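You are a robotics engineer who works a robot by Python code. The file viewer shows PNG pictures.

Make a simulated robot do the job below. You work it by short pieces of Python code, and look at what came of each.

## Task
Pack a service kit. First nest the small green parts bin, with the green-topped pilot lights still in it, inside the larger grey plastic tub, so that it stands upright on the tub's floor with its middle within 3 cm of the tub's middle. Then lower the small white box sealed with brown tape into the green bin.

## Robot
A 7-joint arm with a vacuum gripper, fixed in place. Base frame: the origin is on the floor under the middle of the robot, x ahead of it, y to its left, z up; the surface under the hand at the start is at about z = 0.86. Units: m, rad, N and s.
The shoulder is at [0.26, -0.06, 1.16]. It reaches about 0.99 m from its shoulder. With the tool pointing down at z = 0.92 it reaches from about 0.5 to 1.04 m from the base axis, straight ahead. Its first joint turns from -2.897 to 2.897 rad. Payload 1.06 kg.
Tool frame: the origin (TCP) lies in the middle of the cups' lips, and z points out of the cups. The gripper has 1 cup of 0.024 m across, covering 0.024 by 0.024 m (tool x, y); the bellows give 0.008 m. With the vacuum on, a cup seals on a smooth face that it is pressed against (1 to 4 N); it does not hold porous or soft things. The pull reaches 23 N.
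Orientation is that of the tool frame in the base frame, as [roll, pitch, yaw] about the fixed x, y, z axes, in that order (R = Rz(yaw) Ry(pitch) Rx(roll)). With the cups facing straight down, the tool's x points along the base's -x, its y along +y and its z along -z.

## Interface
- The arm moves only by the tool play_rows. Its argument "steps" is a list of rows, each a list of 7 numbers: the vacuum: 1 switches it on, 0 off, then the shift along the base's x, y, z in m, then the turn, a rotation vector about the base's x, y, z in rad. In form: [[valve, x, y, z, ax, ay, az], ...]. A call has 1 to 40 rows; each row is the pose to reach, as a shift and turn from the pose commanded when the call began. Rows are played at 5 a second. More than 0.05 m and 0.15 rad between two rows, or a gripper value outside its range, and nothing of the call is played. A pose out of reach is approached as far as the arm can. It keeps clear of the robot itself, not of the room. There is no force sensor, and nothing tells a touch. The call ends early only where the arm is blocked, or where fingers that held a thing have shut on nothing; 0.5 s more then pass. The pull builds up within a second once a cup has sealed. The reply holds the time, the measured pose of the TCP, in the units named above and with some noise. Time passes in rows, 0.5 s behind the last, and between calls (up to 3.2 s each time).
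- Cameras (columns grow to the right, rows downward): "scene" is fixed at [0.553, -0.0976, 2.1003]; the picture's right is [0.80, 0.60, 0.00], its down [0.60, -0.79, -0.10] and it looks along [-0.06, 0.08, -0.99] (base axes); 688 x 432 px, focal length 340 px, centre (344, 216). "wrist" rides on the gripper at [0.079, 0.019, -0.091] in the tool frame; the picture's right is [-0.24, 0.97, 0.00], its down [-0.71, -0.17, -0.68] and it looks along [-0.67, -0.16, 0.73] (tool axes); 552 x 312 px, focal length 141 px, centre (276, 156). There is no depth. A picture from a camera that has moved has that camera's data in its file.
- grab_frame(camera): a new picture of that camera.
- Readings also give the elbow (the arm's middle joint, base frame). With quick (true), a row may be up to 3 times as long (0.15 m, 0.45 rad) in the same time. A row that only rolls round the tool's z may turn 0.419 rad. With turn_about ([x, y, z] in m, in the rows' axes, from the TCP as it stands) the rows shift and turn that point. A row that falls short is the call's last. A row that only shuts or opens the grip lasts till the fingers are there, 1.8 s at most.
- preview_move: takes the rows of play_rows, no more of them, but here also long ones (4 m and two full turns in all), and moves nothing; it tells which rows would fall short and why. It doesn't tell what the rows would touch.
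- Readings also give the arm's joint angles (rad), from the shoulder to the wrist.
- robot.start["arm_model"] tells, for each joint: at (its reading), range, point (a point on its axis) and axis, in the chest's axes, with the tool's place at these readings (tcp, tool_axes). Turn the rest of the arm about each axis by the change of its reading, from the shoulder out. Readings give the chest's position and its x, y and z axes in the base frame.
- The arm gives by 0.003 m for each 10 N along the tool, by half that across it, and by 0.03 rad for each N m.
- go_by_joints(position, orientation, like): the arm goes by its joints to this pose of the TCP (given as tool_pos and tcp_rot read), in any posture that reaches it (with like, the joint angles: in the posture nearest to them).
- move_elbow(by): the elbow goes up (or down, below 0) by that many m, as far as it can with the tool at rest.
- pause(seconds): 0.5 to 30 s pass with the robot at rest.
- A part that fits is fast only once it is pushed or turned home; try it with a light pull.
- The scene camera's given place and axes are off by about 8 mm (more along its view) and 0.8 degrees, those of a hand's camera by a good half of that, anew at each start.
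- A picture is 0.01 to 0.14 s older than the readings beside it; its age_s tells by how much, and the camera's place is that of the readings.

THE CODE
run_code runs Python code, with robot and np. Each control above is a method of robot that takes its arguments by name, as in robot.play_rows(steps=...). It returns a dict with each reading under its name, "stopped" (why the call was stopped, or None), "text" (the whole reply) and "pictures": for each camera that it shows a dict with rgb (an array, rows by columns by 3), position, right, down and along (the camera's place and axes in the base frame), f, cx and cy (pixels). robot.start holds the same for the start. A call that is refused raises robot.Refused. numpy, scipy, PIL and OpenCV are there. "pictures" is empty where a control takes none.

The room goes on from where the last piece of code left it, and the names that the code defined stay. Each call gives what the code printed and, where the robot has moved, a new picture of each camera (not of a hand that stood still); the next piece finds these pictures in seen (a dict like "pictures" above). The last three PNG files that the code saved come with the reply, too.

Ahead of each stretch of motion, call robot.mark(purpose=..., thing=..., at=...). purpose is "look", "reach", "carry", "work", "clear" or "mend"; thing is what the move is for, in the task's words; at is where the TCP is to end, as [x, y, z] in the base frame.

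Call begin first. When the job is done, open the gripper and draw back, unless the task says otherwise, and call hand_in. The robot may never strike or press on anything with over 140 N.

Request:
begin()

```text
The code runs in /workdir/runs/start0.
t: 0.0
tool_pos: [0.4953, -0.2057, 1.2066]
tcp_rot: [3.141, -0.001, -3.141]
joint angles: [0.321, -0.239, 0.012, 2.384, 0.003, 0.997, -0.311]
elbow: [0.2039, -0.0429, 1.5723]
chest position: [0.2601, -0.0007, 1.1593]
chest axes: [[1.0, -0.0002, -0.0008], [0.0002, 1.0, 0.0003], [0.0008, -0.0003, 1.0]]
at 0 s; pictures: scene, wrist
```

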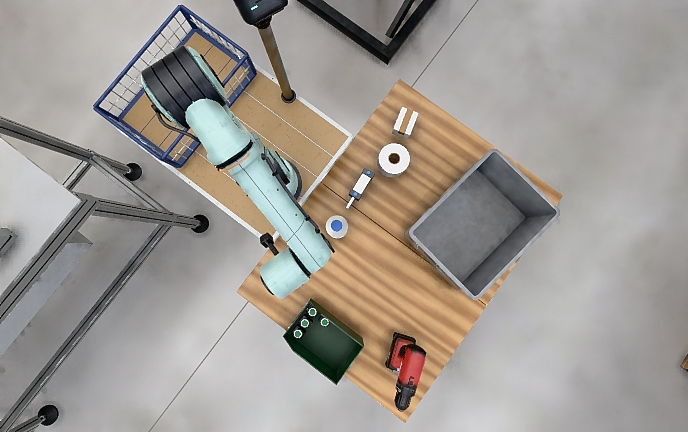

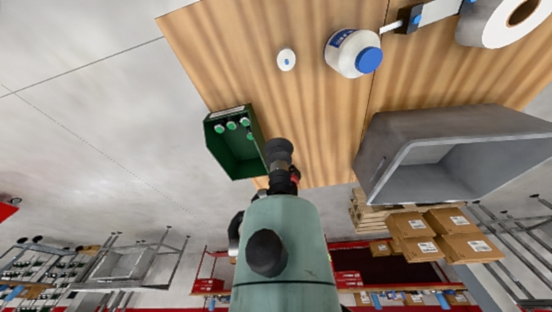

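```python
from PIL import Image
import cv2
S=robot.start
print(S.keys())
print(S['arm_model'])
for k,p in S['pictures'].items():
    print(k,{a:b for a,b in p.items() if a!='rgb'})
def crop(p,box,s,name):
    im=Image.fromarray(np.asarray(p['rgb']).astype(np.uint8)).crop(box)
    im=im.resize((im.width*s,im.height*s),Image.BICUBIC); im.save(name)
sc=S['pictures']['scene']; w0=S['pictures']['wrist']
crop(sc,(270,285,380,395),9,'a.png')
crop(sc,(310,80,580,310),4,'b.png')
crop(w0,(185,85,305,195),8,'c.png')
```

```text
dict_keys(['stopped', 'text', 't', 'tool_pos', 'tcp_rot', 'joint angles', 'elbow', 'chest position', 'chest axes', 'pictures', 'arm_model'])
{'at': [0.32201, -0.23911, 0.01274, 2.38377, 0.00367, 0.99693, -0.31119], 'range': [[-2.86234, 2.86234], [-1.46608, 2.05949], [-2.56563, 2.56563], [0.03491, 2.56563], [-2.86234, 2.86234], [-2.00713, 2.00713], [-3.00197, 3.00197]], 'point': [[-0.0008, -0.0597, -0.1494], [-0.0009, -0.0596, 0.0006], [-0.0289, -0.0503, 0.121], [-0.0575, -0.0402, 0.4115], [0.0567, -0.0768, 0.3811], [0.2353, -0.2059, 0.246], [0.2353, -0.2059, 0.176]], 'axis': [[0.0008, -0.0003, -1.0], [0.3164, 0.9486, -0.0001], [-0.2254, 0.0753, 0.9713], [0.3046, 0.9525, -0.0031], [0.7999, -0.2576, -0.5421], [0.3065, 0.9519, -0.0001], [0.0008, -0.0003, -1.0]], 'slides': [False, False, False, False, False, False, False], 'tcp': [0.2354, -0.2059, 0.048], 'tool_axes': [[-1.0, 0.0002, -0.0008], [0.0002, 1.0, -0.0003], [0.0008, -0.0003, -1.0]]}
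scene {'position': array([ 0.553 , -0.0976,  2.1003]), 'right': array([0.7978, 0.603 , 0.    ]), 'down': array([ 0.6   , -0.7937, -0.1001]), 'along': array([-0.0604,  0.0799, -0.995 ]), 'f': 339.8, 'cx': 344.0, 'cy': 216.0, 'age_s': 0.11}
wrist {'position': array([ 0.4177, -0.1884,  1.2969]), 'right': array([2.343e-01, 9.721e-01, 5.000e-04]), 'down': array([ 0.7081, -0.1711,  0.6852]), 'along': array([ 0.6661, -0.1602, -0.7284]), 'f': 141.1, 'cx': 276.0, 'cy': 156.0, 'age_s': 0.12}
at 0 s; pictures: a.png, b.png, c.png
```

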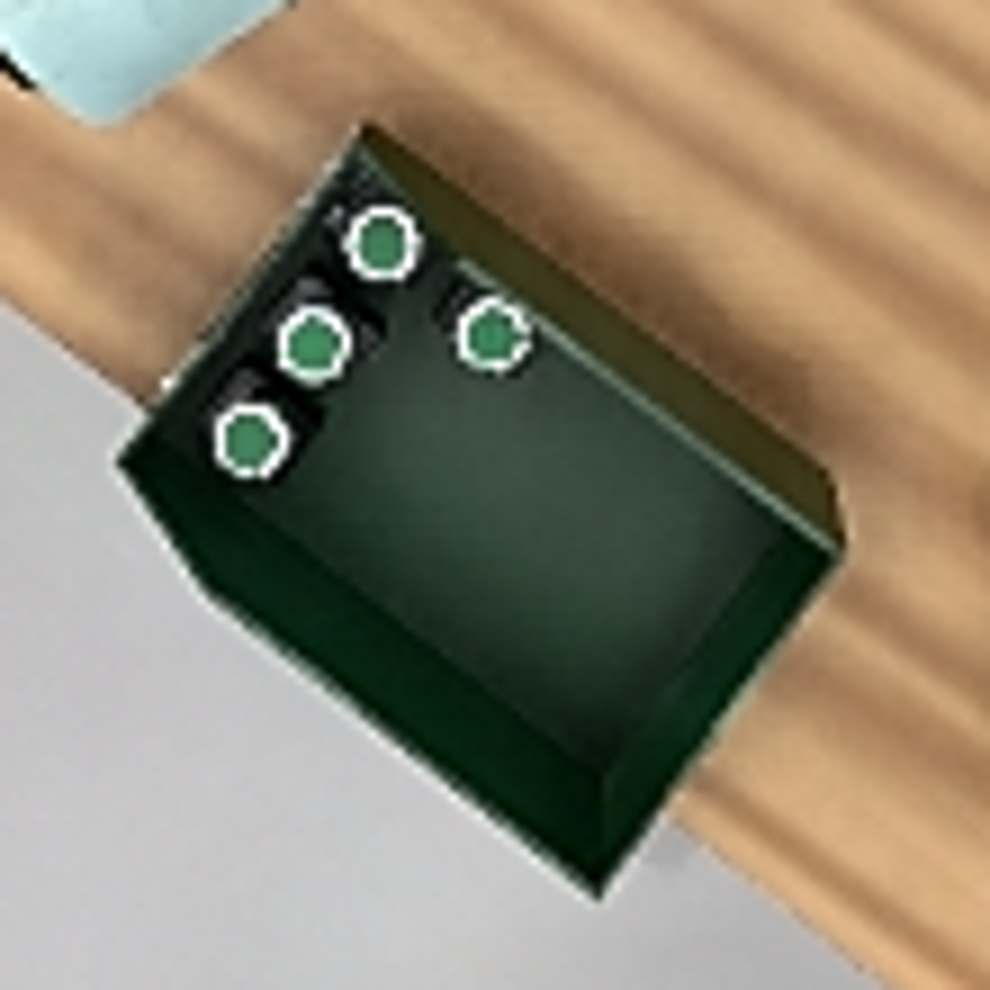

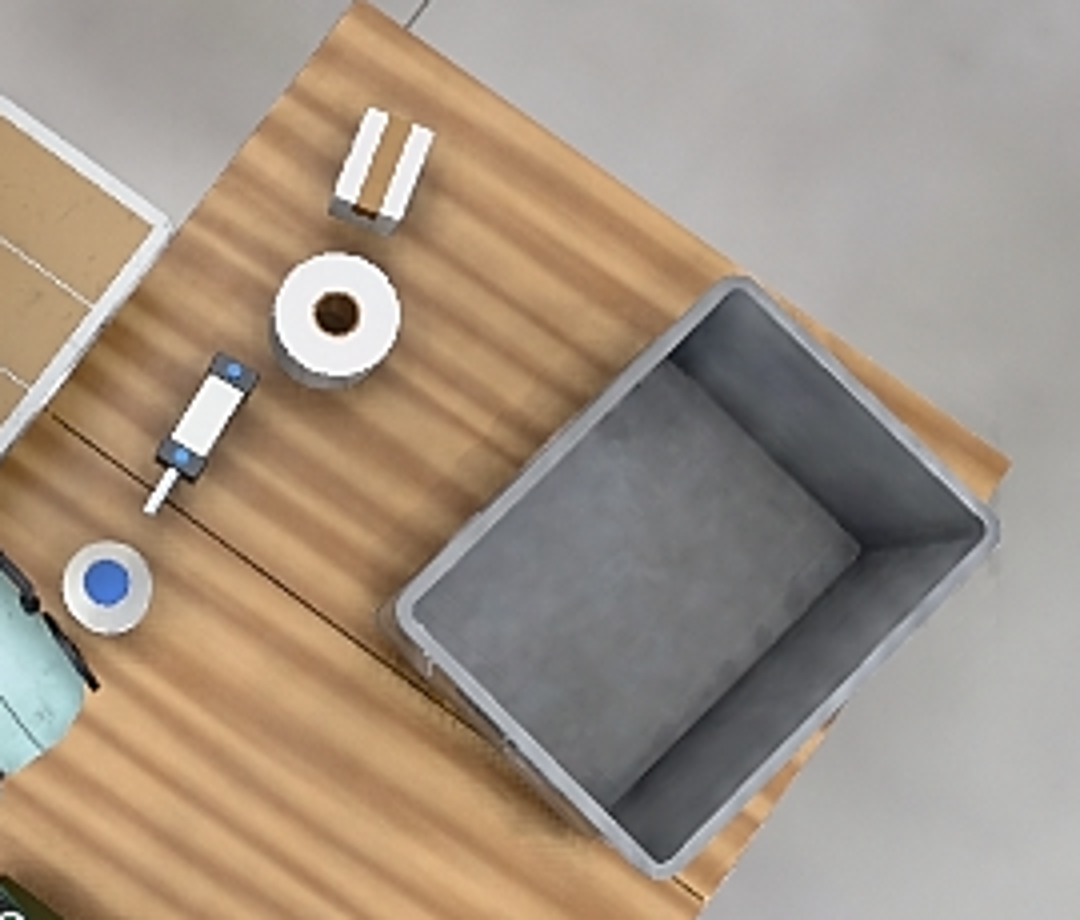

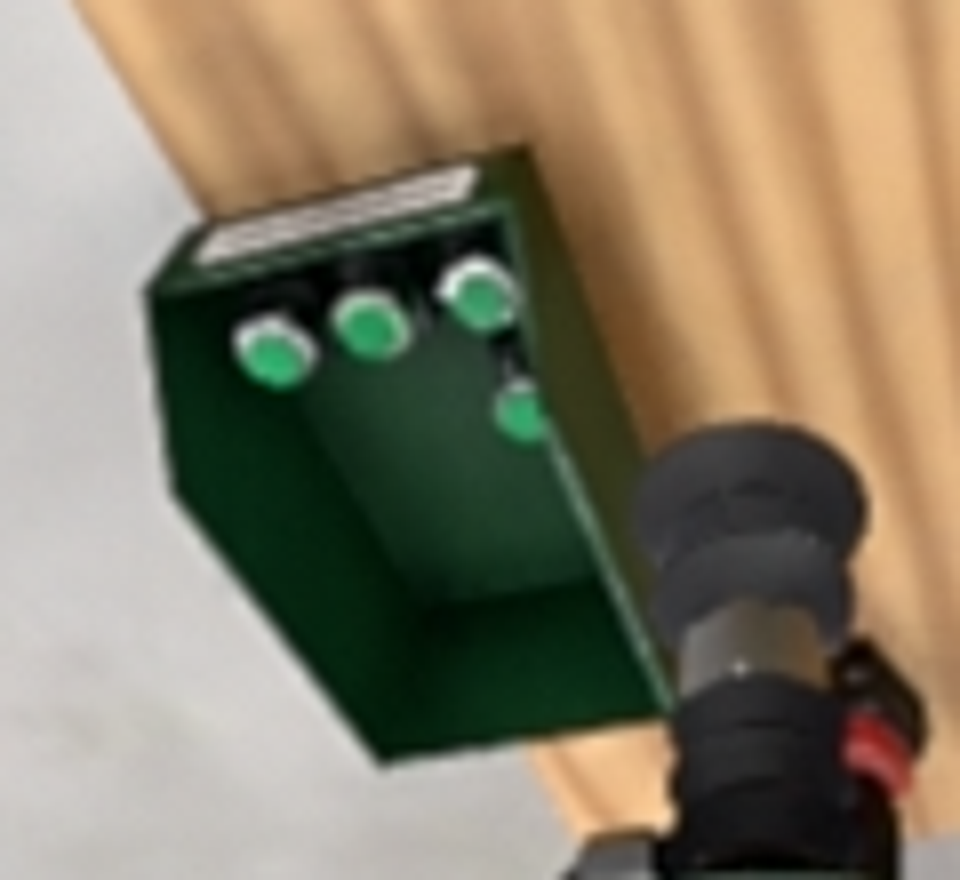

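```python
def ray(p,u,v):
    d=np.array(p['along'])+np.array(p['right'])*(u-p['cx'])/p['f']+np.array(p['down'])*(v-p['cy'])/p['f']
    return np.array(p['position']),d/np.linalg.norm(d)
def onz(p,u,v,z):
    o,d=ray(p,u,v); return o+d*(z-o[2])/d[2]
def proj(p,X):
    d=np.array(X)-p['position']; z=d@p['along']
    return np.array([p['cx']+p['f']*(d@p['right'])/z,p['cy']+p['f']*(d@p['down'])/z]).T
def tri(*obs):
    A=np.zeros((3,3));b=np.zeros(3)
    for p,u,v in obs:
        o,d=ray(p,u,v);M=np.eye(3)-np.outer(d,d);A+=M;b+=M@o
    X=np.linalg.solve(A,b)
    return X,[np.linalg.norm(np.cross(X-ray(p,u,v)[0],ray(p,u,v)[1])) for p,u,v in obs]
np.set_printoptions(precision=4,suppress=True)
A=lambda x,y:(sc,270+x/9,285+y/9)
C=lambda x,y:(w0,185+x/8,85+y/8)
for n,a,c in [('frontR top',(118,460),(146,292)),('frontL top',(358,140),(508,203)),('slopeR top',(208,592),(173,490)),('backR top',(598,900),(382,768)),('backR floor',(603,778),(425,612)),('L1',(251,440),(274,352)),('L2',(314,344),(370,326)),('L3',(382,243),(479,294)),('L4',(493,335),(523,412)),('frontL bottom',(368,122),(528,147))]:
    print(n,*tri(A(*a),C(*c)))
g=robot.grab_frame(camera='wrist'); print(g.keys(), g['text'])
crop(w0,(330,85,552,230),5,'a.png')
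crop(w0,(140,0,552,120),3,'b.png')
crop(sc,(220,170,370,320),7,'c.png')
```

```text
frontR top [ 0.566  -0.4437  0.9332] [np.float64(0.004602819368974553), np.float64(0.004602819368974627)]
frontL top [ 0.563  -0.2989  0.9436] [np.float64(0.0010246037065407747), np.float64(0.0010246037065406604)]
slopeR top [ 0.6183 -0.4452  0.9835] [np.float64(0.004212508253552143), np.float64(0.004212508253552169)]
backR top [ 0.7903 -0.4456  0.9819] [np.float64(0.0036533784287336064), np.float64(0.003653378428733669)]
backR floor [ 0.7839 -0.4395  0.8888] [np.float64(0.002323243518860716), np.float64(0.0023232435188606476)]
L1 [ 0.5993 -0.4085  0.9364] [np.float64(0.002952631610801472), np.float64(0.0029526316108013516)]
L2 [ 0.596  -0.3666  0.9402] [np.float64(0.002386069396219512), np.float64(0.0023860693962194767)]
L3 [ 0.5933 -0.3228  0.9407] [np.float64(0.0018745500674237294), np.float64(0.0018745500674236181)]
L4 [ 0.6461 -0.3256  0.9389] [np.float64(0.0010109767611370711), np.float64(0.0010109767611369983)]
frontL bottom [ 0.5624 -0.2981  0.9009] [np.float64(0.001589393158361686), np.float64(0.0015893931583617657)]
dict_keys(['stopped', 'text', 'taken', 'pictures']) taken
at 0 s; pictures: a.png, b.png, c.png
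```

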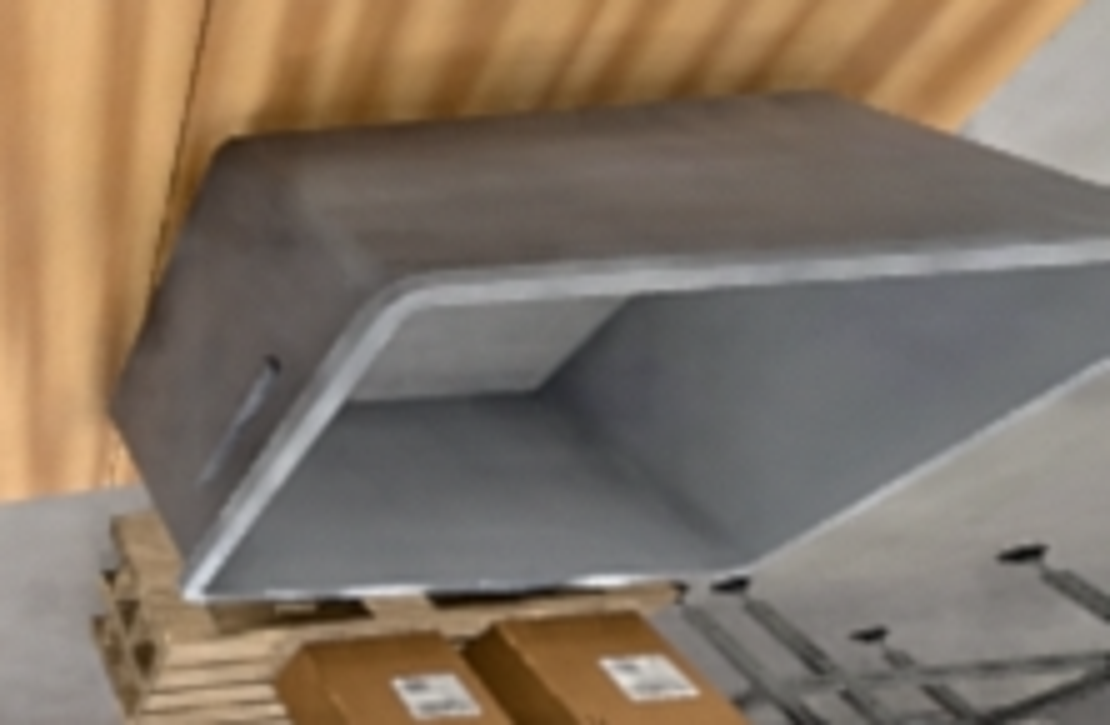

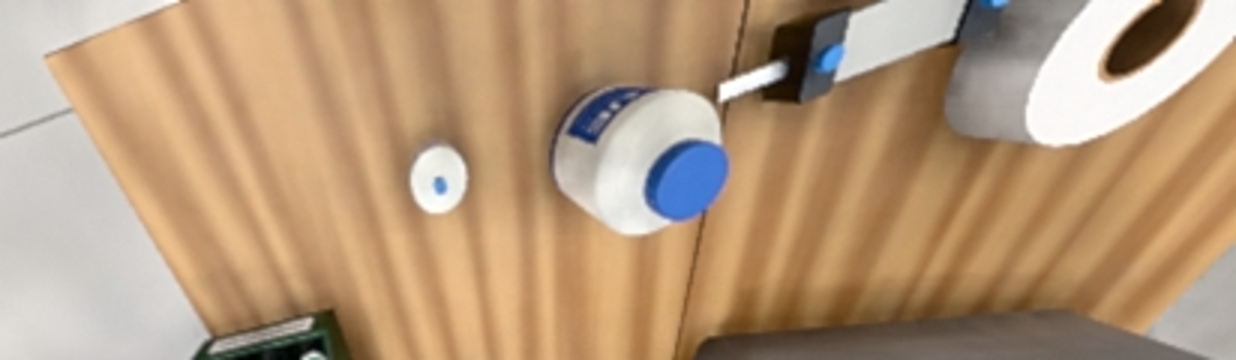

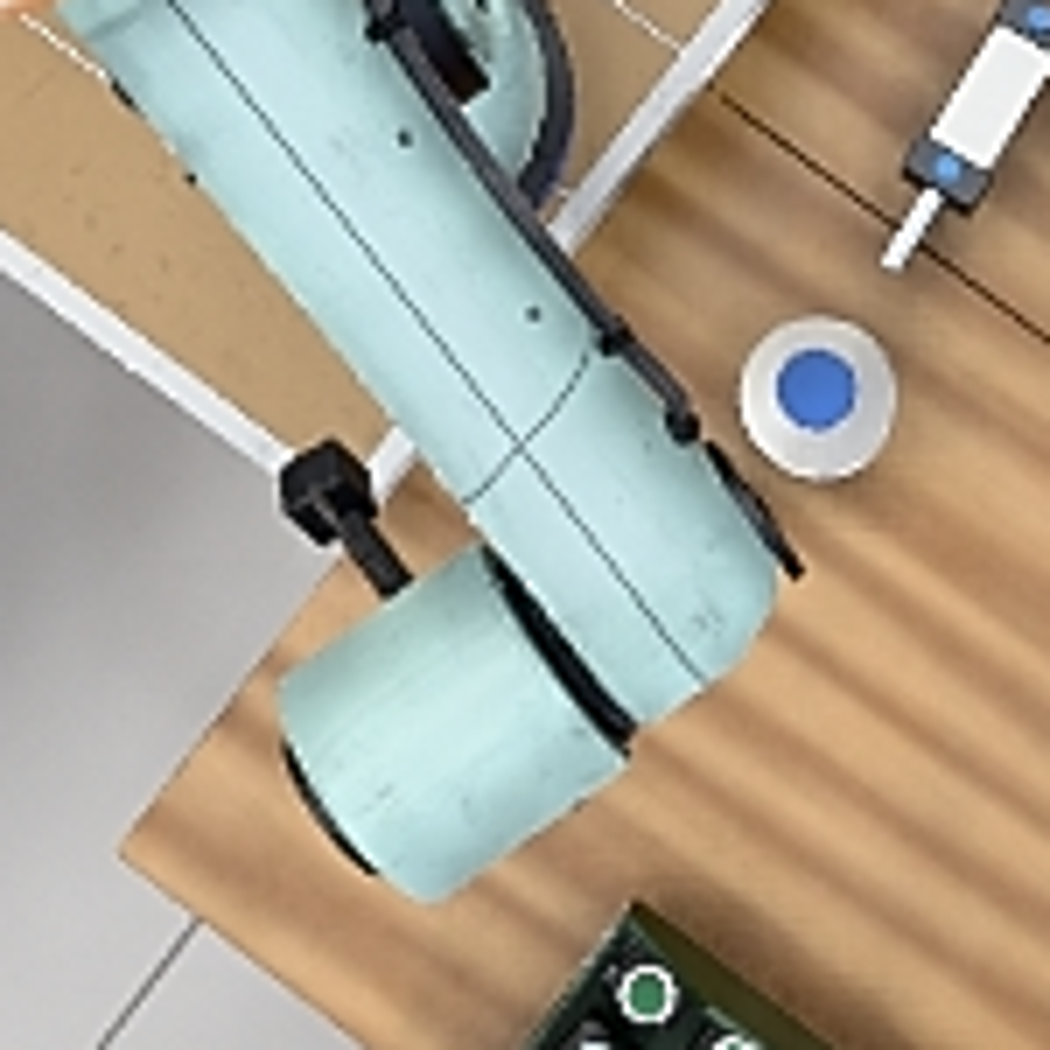

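```python
B=lambda x,y:(sc,310+x/4,80+y/4)
T=lambda x,y:(w0,330+x/5,85+y/5)
U=lambda x,y:(w0,140+x/3,y/3)
V=lambda x,y:(sc,220+x/7,170+y/7)
for n,a,c in [('table corner',V(120,852),U(46,56)),('cap',V(816,390),U(688,180)),('cyl blue',V(948,167),U(830,57)),('rod',V(890,266),U(720,93)),('roll',B(337,313),U(1150,35)),
 ('tub nearR in',B(412,608),T(412,305)),('tub farR in',B(660,862),T(205,592)),('tub farL in',B(985,528),T(748,567)),('tub floor farL',B(862,550),T(537,390)),('tub nearR bottom',B(380,612),T(222,143))]:
    print(n,*tri(a,c))
for n,a in [('tub nearL in',B(735,290))]: print(n,onz(*a,1.08))
for a in [(372,107),(435,130),(399,221),(333,194)]: print(onz(*B(*a),0.91))
for a in [(388,235),(329,213)]: print(onz(*B(*a),0.86))
for u,v in [(237.1,291.7),(400,79),(562,196),(405,421)]: print(onz(sc,u,v,0.86))
crop(w0,(200,120,360,312),5,'a.png')
```

```text
table corner [ 0.3427 -0.4455  0.8634] [np.float64(0.005540821713290152), np.float64(0.005540821713290111)]
cap [ 0.4907 -0.0525  1.0304] [np.float64(0.003471689958537788), np.float64(0.0034716899585378043)]
cyl blue [0.471  0.0825 0.9136] [np.float64(0.005654607980825922), np.float64(0.005654607980825945)]
rod [0.4764 0.0261 0.8977] [np.float64(0.005319987257588122), np.float64(0.00531998725758808)]
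roll [0.5051 0.2669 0.9209] [np.float64(0.005943257000639212), np.float64(0.005943257000639373)]
tub nearR in [0.6927 0.0746 1.0415] [np.float64(0.0033307297241345307), np.float64(0.003330729724134492)]
tub farR in [0.9548 0.0332 1.0449] [np.float64(0.0005423539622266963), np.float64(0.000542353962226786)]
tub farL in [1.0136 0.3976 1.0409] [np.float64(0.0019617155633482974), np.float64(0.0019617155633479917)]
tub floor farL [1.0097 0.3919 0.8718] [np.float64(0.0030298172837452046), np.float64(0.0030298172837446885)]
tub nearR bottom [0.697  0.0797 0.8668] [np.float64(0.007575508439270763), np.float64(0.007575508439270809)]
tub nearL in [0.7401 0.4186 1.08  ]
[0.4111 0.4461 0.91  ]
[0.4695 0.4631 0.91  ]
[0.4934 0.3745 0.91  ]
[0.4311 0.3589 0.91  ]
[0.4906 0.3771 0.86  ]
[0.4339 0.3609 0.86  ]
[ 0.3363 -0.4471  0.86  ]
[0.3311 0.5511 0.86  ]
[1.0748 0.5463 0.86  ]
[ 1.0757 -0.4392  0.86  ]
at 0 s; pictures: a.png
```

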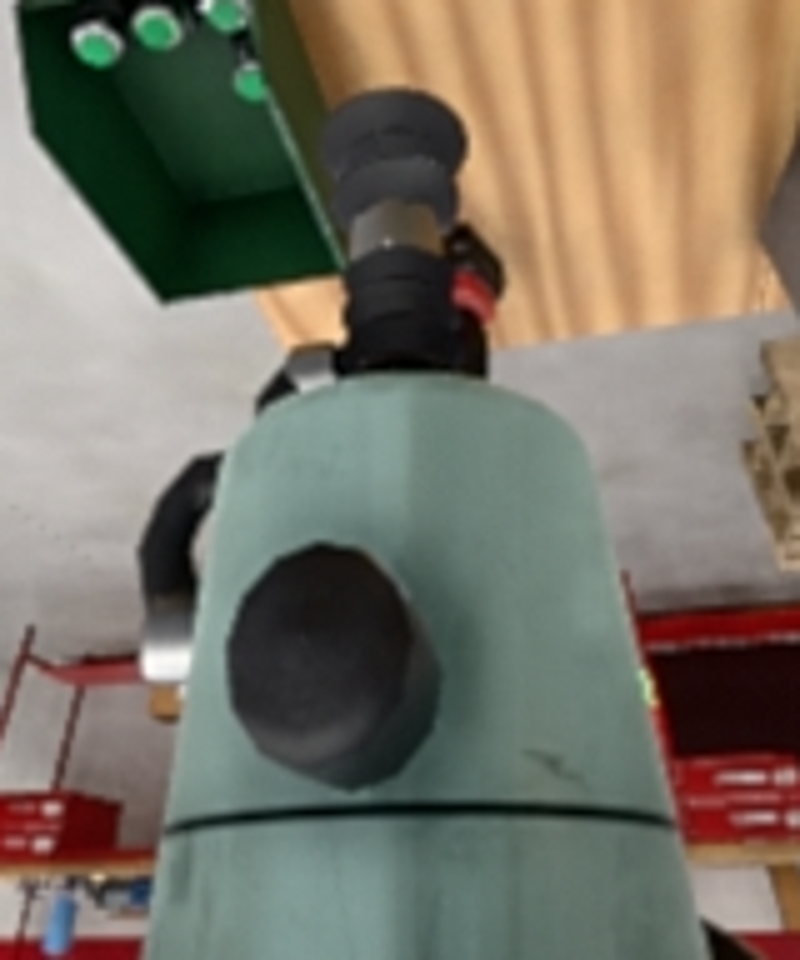

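```python
from scipy.spatial.transform import Rotation as Ro
cmd_p=np.array(S['tool_pos'],float); cmd_R=Ro.from_euler('xyz',S['tcp_rot'])
R0=Ro.from_matrix(np.diag([-1.,1,-1]))
def Ryaw(a): return Ro.from_rotvec([0,0,a])*R0
def mkrows(poses,valve):
    rows=[]
    for i,(p,R) in enumerate(poses):
        v=valve[i] if hasattr(valve,'__len__') else valve
        rows.append([v,*map(float,np.array(p)-cmd_p),*map(float,(R*cmd_R.inv()).as_rotvec())])
    return rows
def play(poses,valve):
    global cmd_p,cmd_R
    r=robot.play_rows(steps=mkrows(poses,valve))
    cmd_p=np.array(poses[-1][0],float);cmd_R=poses[-1][1]
    print(r['text']); return r
def ease(n):
    t=np.arange(1,n+1)/n; return 0.5-0.5*np.cos(np.pi*t)
def line(p,R,n):
    p=np.array(p,float); rv=(R*cmd_R.inv()).as_rotvec()
    return [(cmd_p+(p-cmd_p)*s,Ro.from_rotvec(rv*s)*cmd_R) for s in ease(n)]
def bez(ctrl,R,n):
    ctrl=np.array([cmd_p]+list(ctrl),float); t=np.linspace(0,1,400)
    from math import comb
    k=len(ctrl)-1
    P=sum(comb(k,i)*((1-t)**(k-i)*t**i)[:,None]*ctrl[i] for i in range(k+1))
    L=np.r_[0,np.cumsum(np.linalg.norm(np.diff(P,axis=0),axis=1))]
    rv=(R*cmd_R.inv()).as_rotvec()
    return [(np.array([np.interp(s*L[-1],L,P[:,j]) for j in range(3)]),Ro.from_rotvec(rv*s)*cmd_R) for s in ease(n)]
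def avg(cam,n=6):
    ps=[robot.grab_frame(camera=cam)['pictures'][cam] for _ in range(n)]
    p=dict(ps[-1]); p['rgb']=np.mean([np.asarray(q['rgb'],float) for q in ps],0)
    for k in ['position','right','down','along']: p[k]=np.mean([q[k] for q in ps],0)
    return p
sc0=avg('scene'); wr0=avg('wrist')
tgt=[0.665,-0.373,1.02]
poses=bez([[0.655,-0.363,1.16],tgt],R0,11)
print(robot.preview_move(steps=mkrows(poses,0))['text'])
robot.mark(purpose='reach',thing='small green parts bin',at=[0.665,-0.373,0.865])
r=play(poses,0)
sc1=avg('scene'); wr1=avg('wrist')
crop(wr1,(150,10,400,240),4,'a.png')
```

```text
every row is in reach
t: 3.3
tool_pos: [0.6654, -0.3725, 1.0208]
tcp_rot: [3.141, -0.002, -3.141]
joint angles: [0.469, 0.572, -0.07, 1.918, 0.063, 0.654, -0.578]
elbow: [0.4856, -0.1807, 1.4842]
joints allow a turn about the tool's z of: [4.363, -3.491]
chest position: [0.2605, -0.0011, 1.1592]
chest axes: [[1.0, 0.0, -0.0011], [0.0, 1.0, 0.0007], [0.0011, -0.0007, 1.0]]
at 3 s; pictures: scene, wrist, a.png
```

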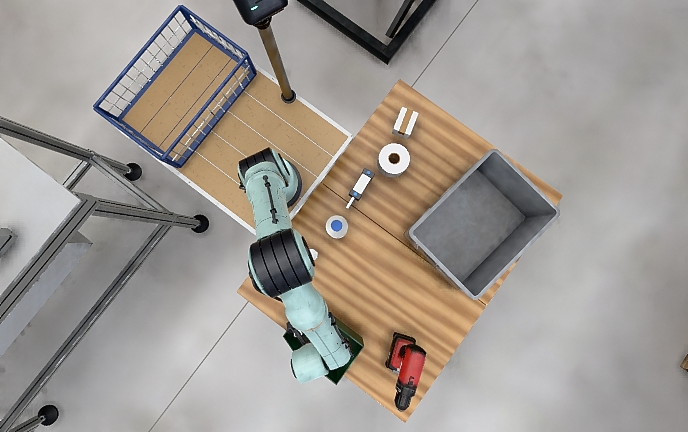

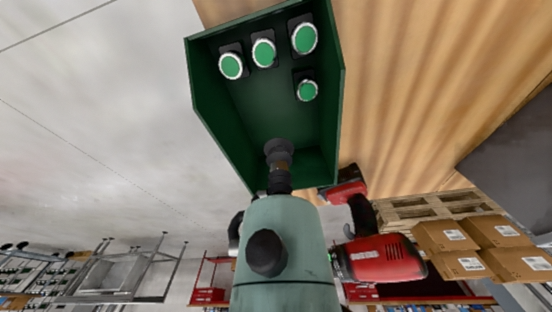

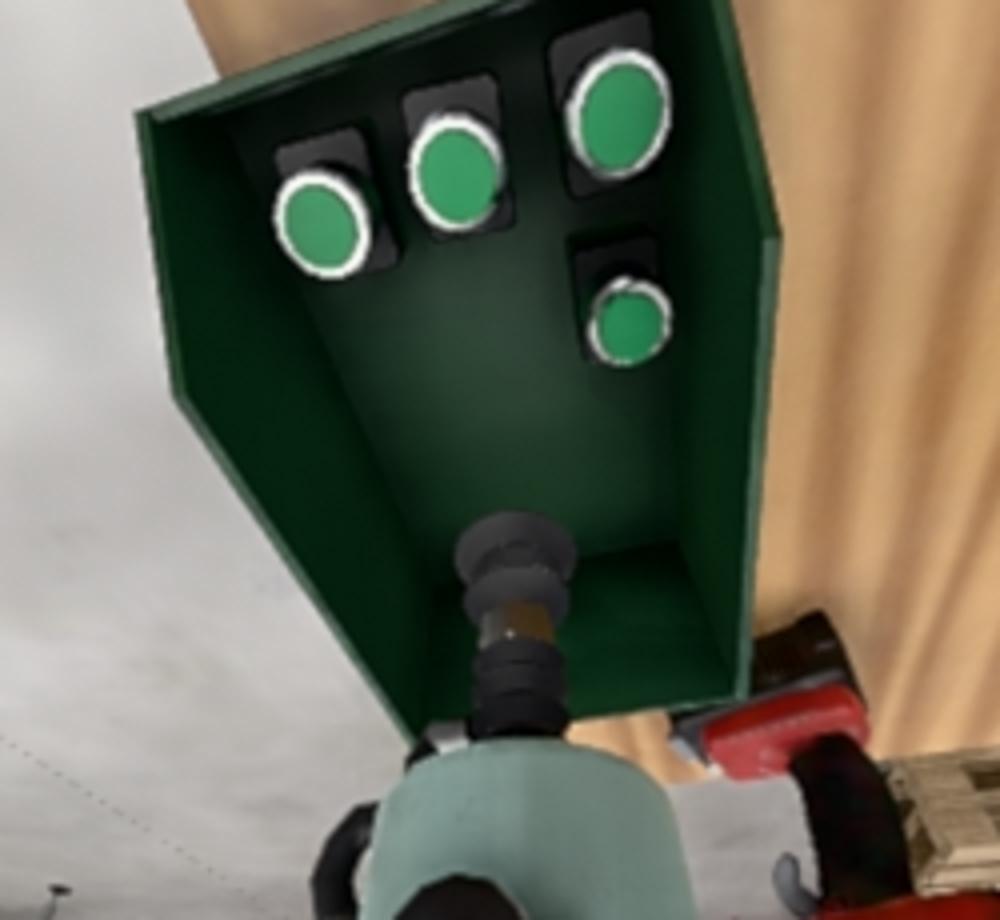

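```python
def gcrop(p,box,s,name,g=0.55):
    q=dict(p); q['rgb']=255*(np.asarray(p['rgb'],float)/255)**g; crop(q,box,s,name)
def lamps(p,box):
    im=np.asarray(p['rgb'],float); m=(im[...,1]>95)&(im[...,1]-im[...,0]>35)&(im[...,1]-im[...,2]>18)
    mm=np.zeros_like(m); mm[box[1]:box[3],box[0]:box[2]]=1
    n,l,st,c=cv2.connectedComponentsWithStats((m&mm).astype(np.uint8))
    return [(c[i]+0.5,st[i,4]) for i in range(1,n) if st[i,4]>8]
print(lamps(sc0,(280,290,370,390)));print(lamps(wr0,(200,100,270,180)));print(lamps(wr1,(180,0,350,200)))
gcrop(wr1,(170,0,370,210),5,'a.png'); gcrop(wr0,(195,95,285,190),11,'b.png'); gcrop(sc0,(275,290,375,390),10,'c.png')
```

```text
[(array([312.5, 312.5]), np.int32(21)), (array([305. , 323.5]), np.int32(26)), (array([324.5   , 322.6739]), np.int32(23)), (array([297.625 , 334.1667]), np.int32(24))]
[(array([244.8714, 123.0714]), np.int32(35)), (array([231.4778, 126.4111]), np.int32(45)), (array([219.2027, 130.0405]), np.int32(37)), (array([250.2576, 137.1667]), np.int32(33))]
[(array([305.1341,  39.2561]), np.int32(410)), (array([264.4356,  54.3319]), np.int32(357)), (array([230.1335,  66.8488]), np.int32(281)), (array([307.6735,  92.0525]), np.int32(219))]
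at 3 s; pictures: a.png, b.png, c.png
```

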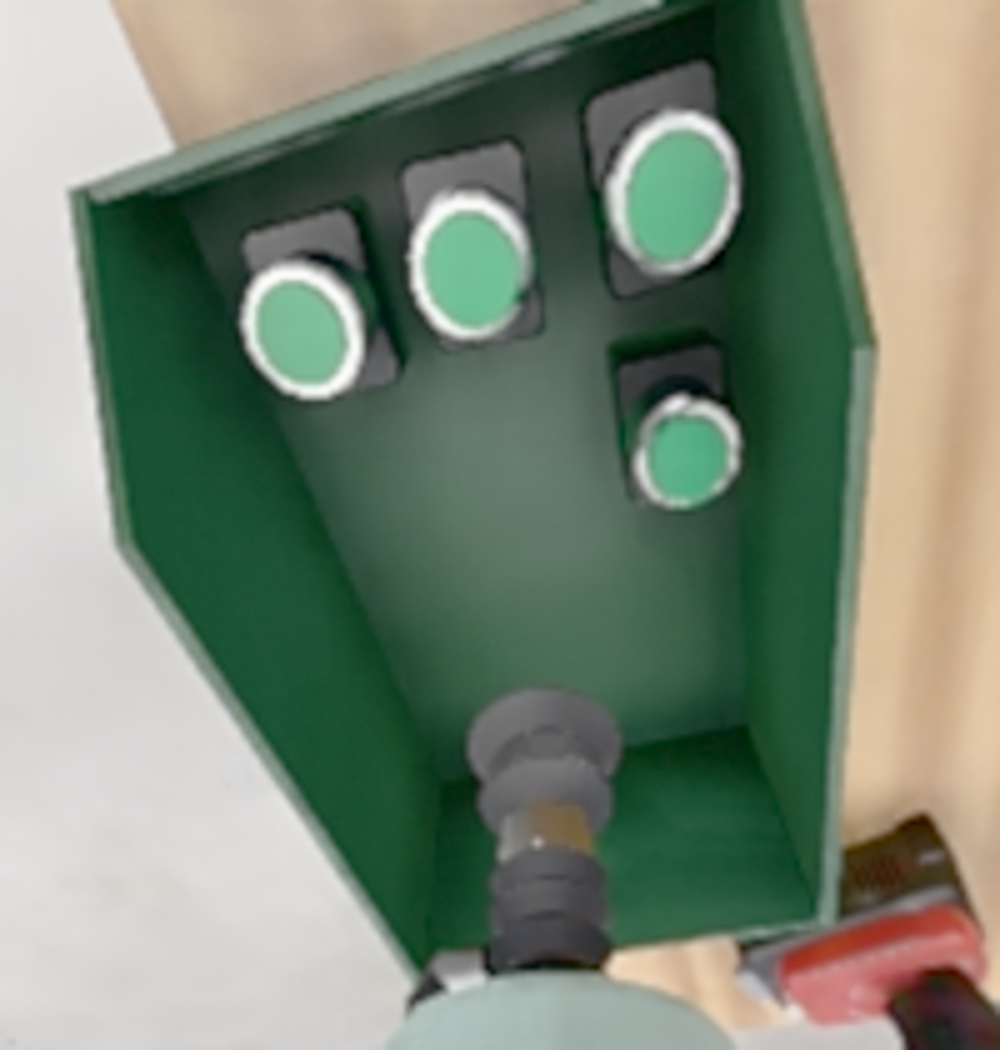

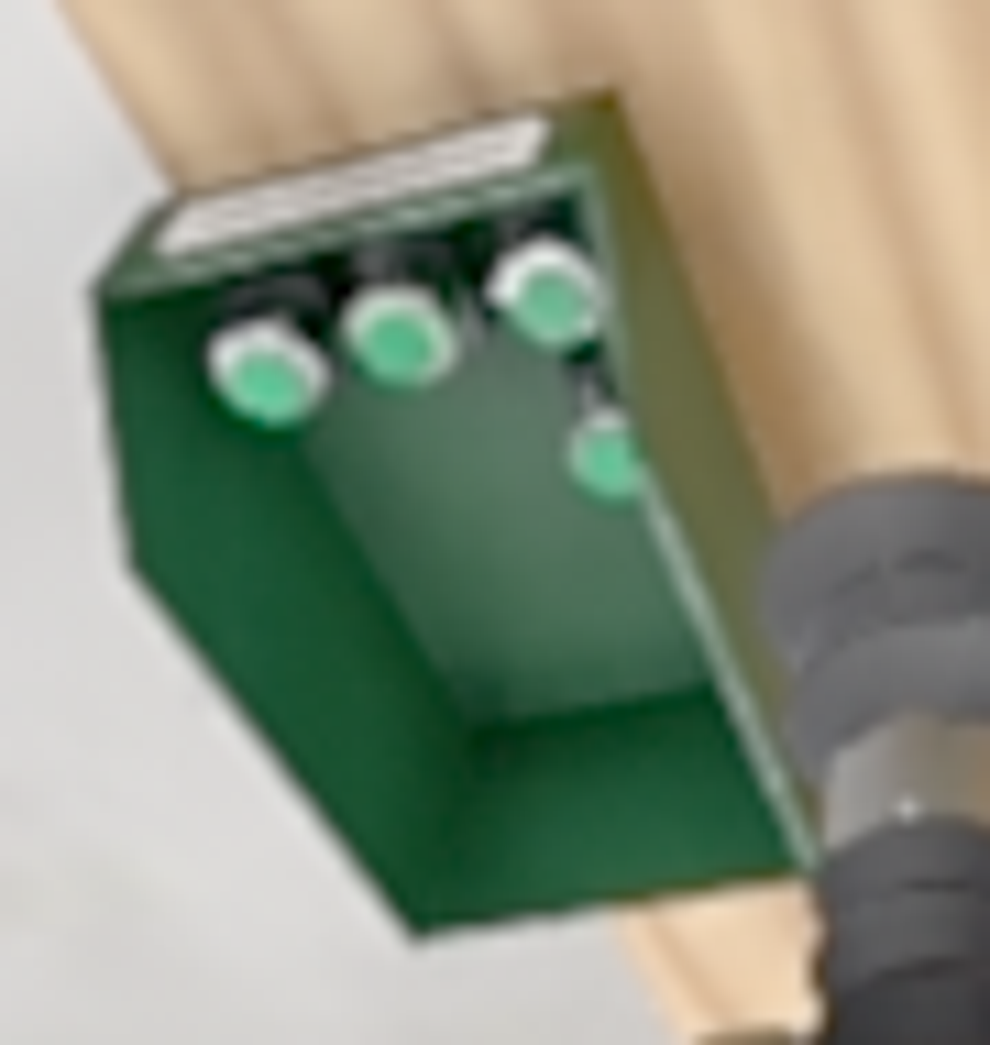

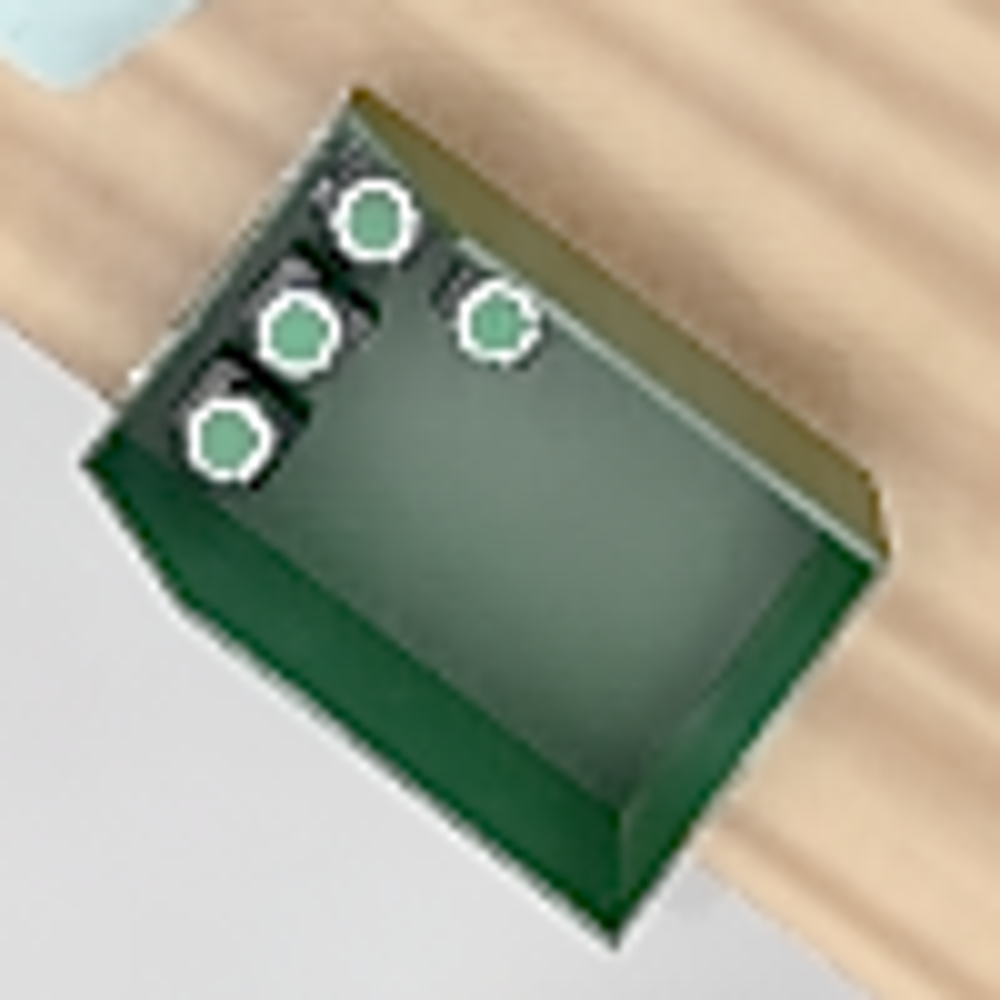

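```python
from scipy.optimize import least_squares
def adj(p,e):
    M=np.array([p['right'],p['down'],p['along']]).T
    u,_,vt=np.linalg.svd(M);M=u@vt
    M2=M@Ro.from_rotvec(e[3:6]).as_matrix()
    q=dict(p);q['position']=p['position']+M@e[:3];q['right'],q['down'],q['along']=M2.T;return q
a1=lambda x,y:('w1',170+x/5,y/5); a0=lambda x,y:('w0',195+x/11,95+y/11); s_=lambda x,y:('s',275+x/10,290+y/10)
cv=lambda t:(('s' if t[0] is sc else 'w0'),t[1],t[2])
binobs={'FRt':[a1(70,190),a0(90,290),s_(80,463)],'FLt':[a0(597,165),s_(345,108)],'SR':[a1(116,545),a0(130,565),s_(180,607)],'SL':[a1(874,345),s_(465,237)],
'BRt':[a0(415,943),s_(615,950)],'BLt':[a1(836,922),s_(890,555),a0(815,872)],'BRf':[a1(440,785),a0(475,730),s_(620,815)],'BLf':[a1(748,725)],
'FLb':[a0(620,88),s_(357,84)],'FRb':[a0(155,200)],'BLb':[s_(873,472)]}
free={'L3':[('s',312.5,312.3),('w0',244.87,122.3),('w1',305.13,39.0)],'L2':[('s',304.9,323.3),('w0',231.4,125.8),('w1',264.4,54.)],'L1':[('s',297.7,334.),('w0',219.2,129.4),('w1',230.2,66.5)],'L4':[('s',324.6,322.4),('w0',250.6,136.7),('w1',307.6,91.7)],
'tc':[cv(V(120,852)),cv(U(46,56))],'cap':[cv(V(816,390)),cv(U(688,180))],'cb':[cv(V(948,167)),cv(U(830,57))],'rod':[cv(V(890,266)),cv(U(720,93))],'roll':[cv(B(337,313)),cv(U(1150,35))],
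'tNR':[cv(B(412,608)),cv(T(412,305))],'tFR':[cv(B(660,862)),cv(T(205,592))],'tFL':[cv(B(985,528)),cv(T(748,567))],'tfFL':[cv(B(862,550)),cv(T(537,390))]}
def binpts(b):
    cx,cy,yaw,L,W,z0,H,hf,s,zf=b;t=0.003
    P={'FRt':(-L/2,-W/2,hf),'FLt':(-L/2,W/2,hf),'SR':(-L/2+s,-W/2,H),'SL':(-L/2+s,W/2,H),'BRt':(L/2,-W/2,H),'BLt':(L/2,W/2,H),'BRf':(L/2-t,-W/2+t,zf),'BLf':(L/2-t,W/2-t,zf),'FLb':(-L/2,W/2,0),'FRb':(-L/2,-W/2,0),'BLb':(L/2,W/2,0)}
    R=Ro.from_rotvec([0,0,yaw]);return {k:R.apply(v)+[cx,cy,z0] for k,v in P.items()}
cams0={'s':sc0,'w0':wr0,'w1':wr1}
X0=np.array([tri(*[(cams0[c],u,v) for c,u,v in o])[0] for o in free.values()])
def toolpt(p,Xt):
    Mt=np.array([[-0.2343,0.9721,0],[-0.7081,-0.1711,-0.6852],[-0.6661,-0.1602,0.7284]])
    return p['position']+np.array([p['right'],p['down'],p['along']]).T@(Mt@(np.array(Xt)-[0.079,0.019,-0.091]))
def res(x,pr=False):
    es,ew,b=x[:6],x[6:12],x[12:22];X=x[22:].reshape(-1,3)
    cams={k:adj(p,es if k=='s' else ew) for k,p in cams0.items()};r=[]
    P=binpts(b);P.update(dict(zip(free,X)))
    for k,o in {**binobs,**free}.items():
        for c,u,v in o:
            e=proj(cams[c],P[k])-[u,v];r+=list(e/0.6)
            if pr:print(k,c,e.round(1),end='; ')
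    r+=list((proj(cams['w1'],toolpt(wr1,[0,0,0]))-[279.1,149])/1.0)
    r+=list(es/[.006,.006,.012,.01,.01,.01])+list(ew/[.003,.003,.005,.006,.006,.006])+[(b[9]-0.003)/0.002,(b[5]-0.86)/0.01]
    return np.array(r)
x0=np.r_[np.zeros(12),[0.678,-0.372,0,0.225,0.145,0.86,0.12,0.06,0.05,0.003],X0.ravel()]
o=least_squares(res,x0,loss='soft_l1');x=o.x;res(x,True)
sd=np.sqrt(np.diag(np.linalg.inv(o.jac.T@o.jac)))
print('\n',x[:6],x[6:12]);print(x[12:22]);print(sd[12:22])
for k,X in zip(free,x[22:].reshape(-1,3)):print(k,X)
es,ew,bm=x[:6],x[6:12],x[12:22]
```

```text
FRt w1 [-0.1  0.2]; FRt w0 [-0.2 -0.2]; FRt s [ 0.1 -0. ]; FLt w0 [-0.1 -0.1]; FLt s [ 0.1 -0.2]; SR w1 [ 0.3 -0.1]; SR w0 [-0.2  0.2]; SR s [0.5 0.5]; SL w1 [ 0.1 -0.1]; SL s [-0.2 -0.2]; BRt w0 [-0.3 -0. ]; BRt s [-0.1 -0.4]; BLt w1 [-0.9  0.2]; BLt s [-0.   0.7]; BLt w0 [0.9 0.4]; BRf w1 [ 0.5 -0.4]; BRf w0 [-0.2 -0.4]; BRf s [-0.3  0.1]; BLf w1 [0.7 0.1]; FLb w0 [-0.  -0.3]; FLb s [0.2 0. ]; FRb w0 [-0.4  0.3]; BLb s [-0.2  0.3]; L3 s [-0.1 -0. ]; L3 w0 [0.2 0.1]; L3 w1 [-0.1 -0. ]; L2 s [0.  0.1]; L2 w0 [0.3 0.1]; L2 w1 [-0.1 -0.1]; L1 s [ 0.1 -0.1]; L1 w0 [0.4 0. ]; L1 w1 [-0.2  0. ]; L4 s [-0.1  0. ]; L4 w0 [0.2 0.1]; L4 w1 [-0. -0.]; tc s [-0.2 -0.2]; tc w0 [0.  0.1]; cap s [-0.1 -0.2]; cap w0 [-0.   0.1]; cb s [0.1 0.2]; cb w0 [ 0.  -0.1]; rod s [0.1 0.1]; rod w0 [ 0. -0.]; roll s [0.2 0.3]; roll w0 [ 0.  -0.1]; tNR s [0.  0.2]; tNR w0 [ 0.1 -0.1]; tFR s [ 0.1 -0.2]; tFR w0 [-0.2  0.1]; tFL s [-0.  -0.3]; tFL w0 [-0.2  0.2]; tfFL s [-0.  -0.1]; tfFL w0 [-0.1  0.1]; 
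 [ 0.0022  0.0001  0.0016 -0.0081  0.0059 -0.0012] [-0.0026  0.0025  0.0007 -0.0008  0.0008  0.0011]
[ 0.6894 -0.38    0.0061  0.2262  0.1477  0.8676  0.1057  0.0494  0.0541
  0.0039]
[0.0031 0.0012 0.005  0.0016 0.0012 0.0044 0.0023 0.0026 0.0008 0.002 ]
L3 [ 0.6069 -0.3306  0.9241]
L2 [ 0.6092 -0.375   0.9229]
L1 [ 0.6111 -0.4164  0.9242]
L4 [ 0.6599 -0.3326  0.924 ]
tc [ 0.3504 -0.4477  0.8635]
cap [ 0.499  -0.0514  1.0198]
cb [0.4793 0.0828 0.9072]
rod [0.4849 0.0269 0.8875]
roll [0.5135 0.2661 0.9188]
tNR [0.7033 0.0756 1.0371]
tFR [0.968  0.0334 1.0422]
tFL [1.0239 0.3989 1.0411]
tfFL [1.0222 0.3944 0.8688]
at 3 s; pictures: none, as the robot has not moved
```

```python
from scipy.ndimage import map_coordinates,gaussian_filter
def ortho(p,xr,yr,z,st=0.002):
    xs=np.arange(*xr,st);ys=np.arange(*yr,st);Xg,Yg=np.meshgrid(xs,ys[::-1])
    uv=proj(p,np.c_[Xg.ravel(),Yg.ravel(),np.full(Xg.size,z)])
    im=np.asarray(p['rgb'],float)
    return np.stack([map_coordinates(im[...,c],[uv[:,1]-.5,uv[:,0]-.5],order=1).reshape(Xg.shape) for c in range(3)],-1)
cs,c0,c1=adj(sc0,es),adj(wr0,ew),adj(wr1,ew)
def hp(a):
    g=np.log(a.mean(-1)+1);g=gaussian_filter(g,1.5)-gaussian_filter(g,10);return (g-g.mean())/g.std()
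for z in np.arange(0.852,0.878,0.002):
    I=[hp(ortho(p,(0.58,0.85),(-0.26,-0.05),z)) for p in (cs,c0,c1)]
    print(round(z,3),[(I[i]*I[j]).mean().round(3) for i,j in [(0,1),(0,2),(1,2)]])
Image.fromarray(ortho(cs,(0.3,1.15),(-0.5,0.6),0.865,0.001).astype(np.uint8)).save('a.png')
print(onz(cs,*B(735,290)[1:],1.04))
```

```text
0.852 [np.float64(0.624), np.float64(0.045), np.float64(0.035)]
0.854 [np.float64(0.624), np.float64(0.069), np.float64(0.047)]
0.856 [np.float64(0.623), np.float64(0.09), np.float64(0.056)]
0.858 [np.float64(0.621), np.float64(0.106), np.float64(0.063)]
0.86 [np.float64(0.618), np.float64(0.118), np.float64(0.067)]
0.862 [np.float64(0.614), np.float64(0.122), np.float64(0.069)]
0.864 [np.float64(0.609), np.float64(0.12), np.float64(0.068)]
0.866 [np.float64(0.604), np.float64(0.113), np.float64(0.064)]
0.868 [np.float64(0.597), np.float64(0.098), np.float64(0.058)]
0.87 [np.float64(0.591), np.float64(0.079), np.float64(0.049)]
0.872 [np.float64(0.583), np.float64(0.056), np.float64(0.038)]
0.874 [np.float64(0.575), np.float64(0.031), np.float64(0.025)]
0.876 [np.float64(0.566), np.float64(0.005), np.float64(0.012)]
0.878 [np.float64(0.556), np.float64(-0.018), np.float64(-0.001)]
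[0.7589 0.4366 1.04  ]
at 3 s; pictures: a.png
```

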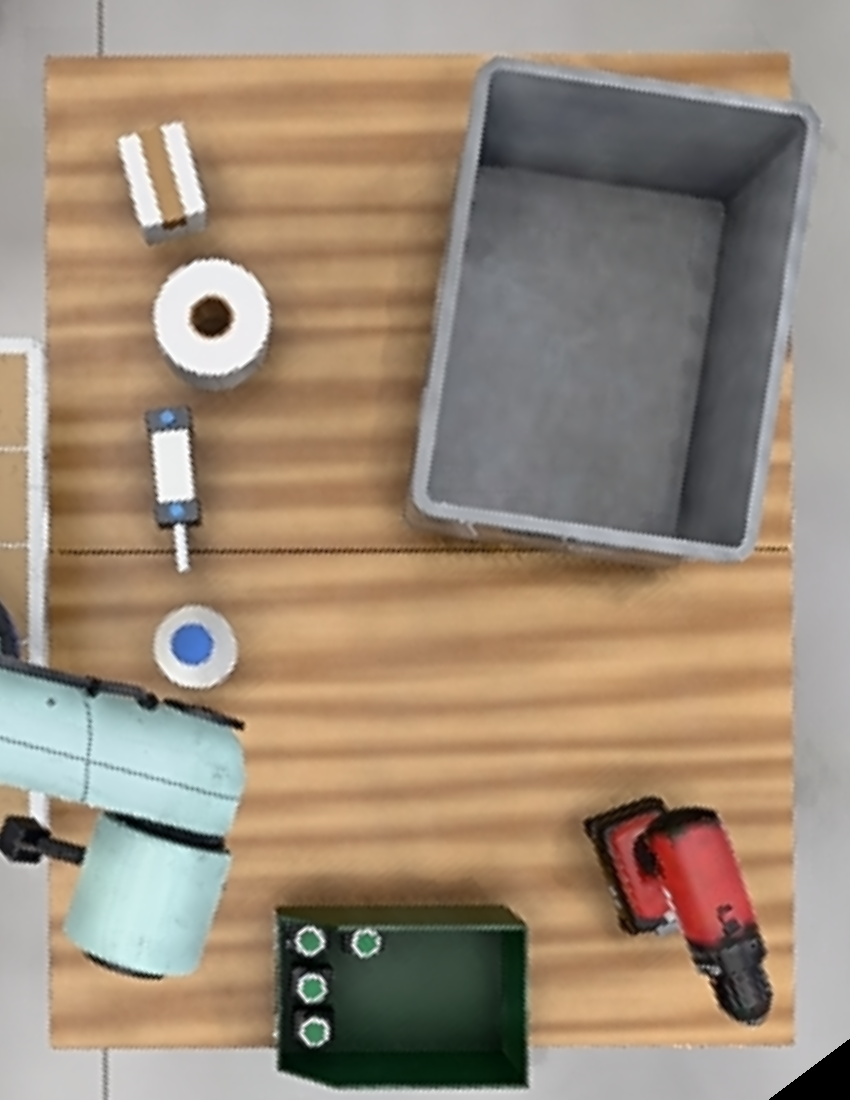

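```python
G=np.array([0.672,-0.376,0.865])
robot.mark(purpose='reach',thing='small green parts bin',at=G.tolist())
poses=bez([[0.672,-0.376,0.98],G],R0,9)
r=play(poses,[0]*8+[1])
wr2=avg('wrist')
gcrop(wr2,(180,60,380,260),5,'a.png');gcrop(wr1,(180,60,380,260),5,'b.png')
```

```text
t: 5.5
tool_pos: [0.6735, -0.3761, 0.8655]
tcp_rot: [-3.137, -0.001, 3.141]
joint angles: [0.49, 0.89, -0.04, 1.873, 0.077, 0.377, -0.588]
elbow: [0.5642, -0.2249, 1.3873]
joints allow a turn about the tool's z of: [4.363, -3.491]
chest position: [0.2602, -0.0008, 1.1593]
chest axes: [[1.0, 0.0, -0.0009], [0.0, 1.0, 0.0005], [0.0009, -0.0005, 1.0]]
at 6 s; pictures: scene, wrist, a.png, b.png
```

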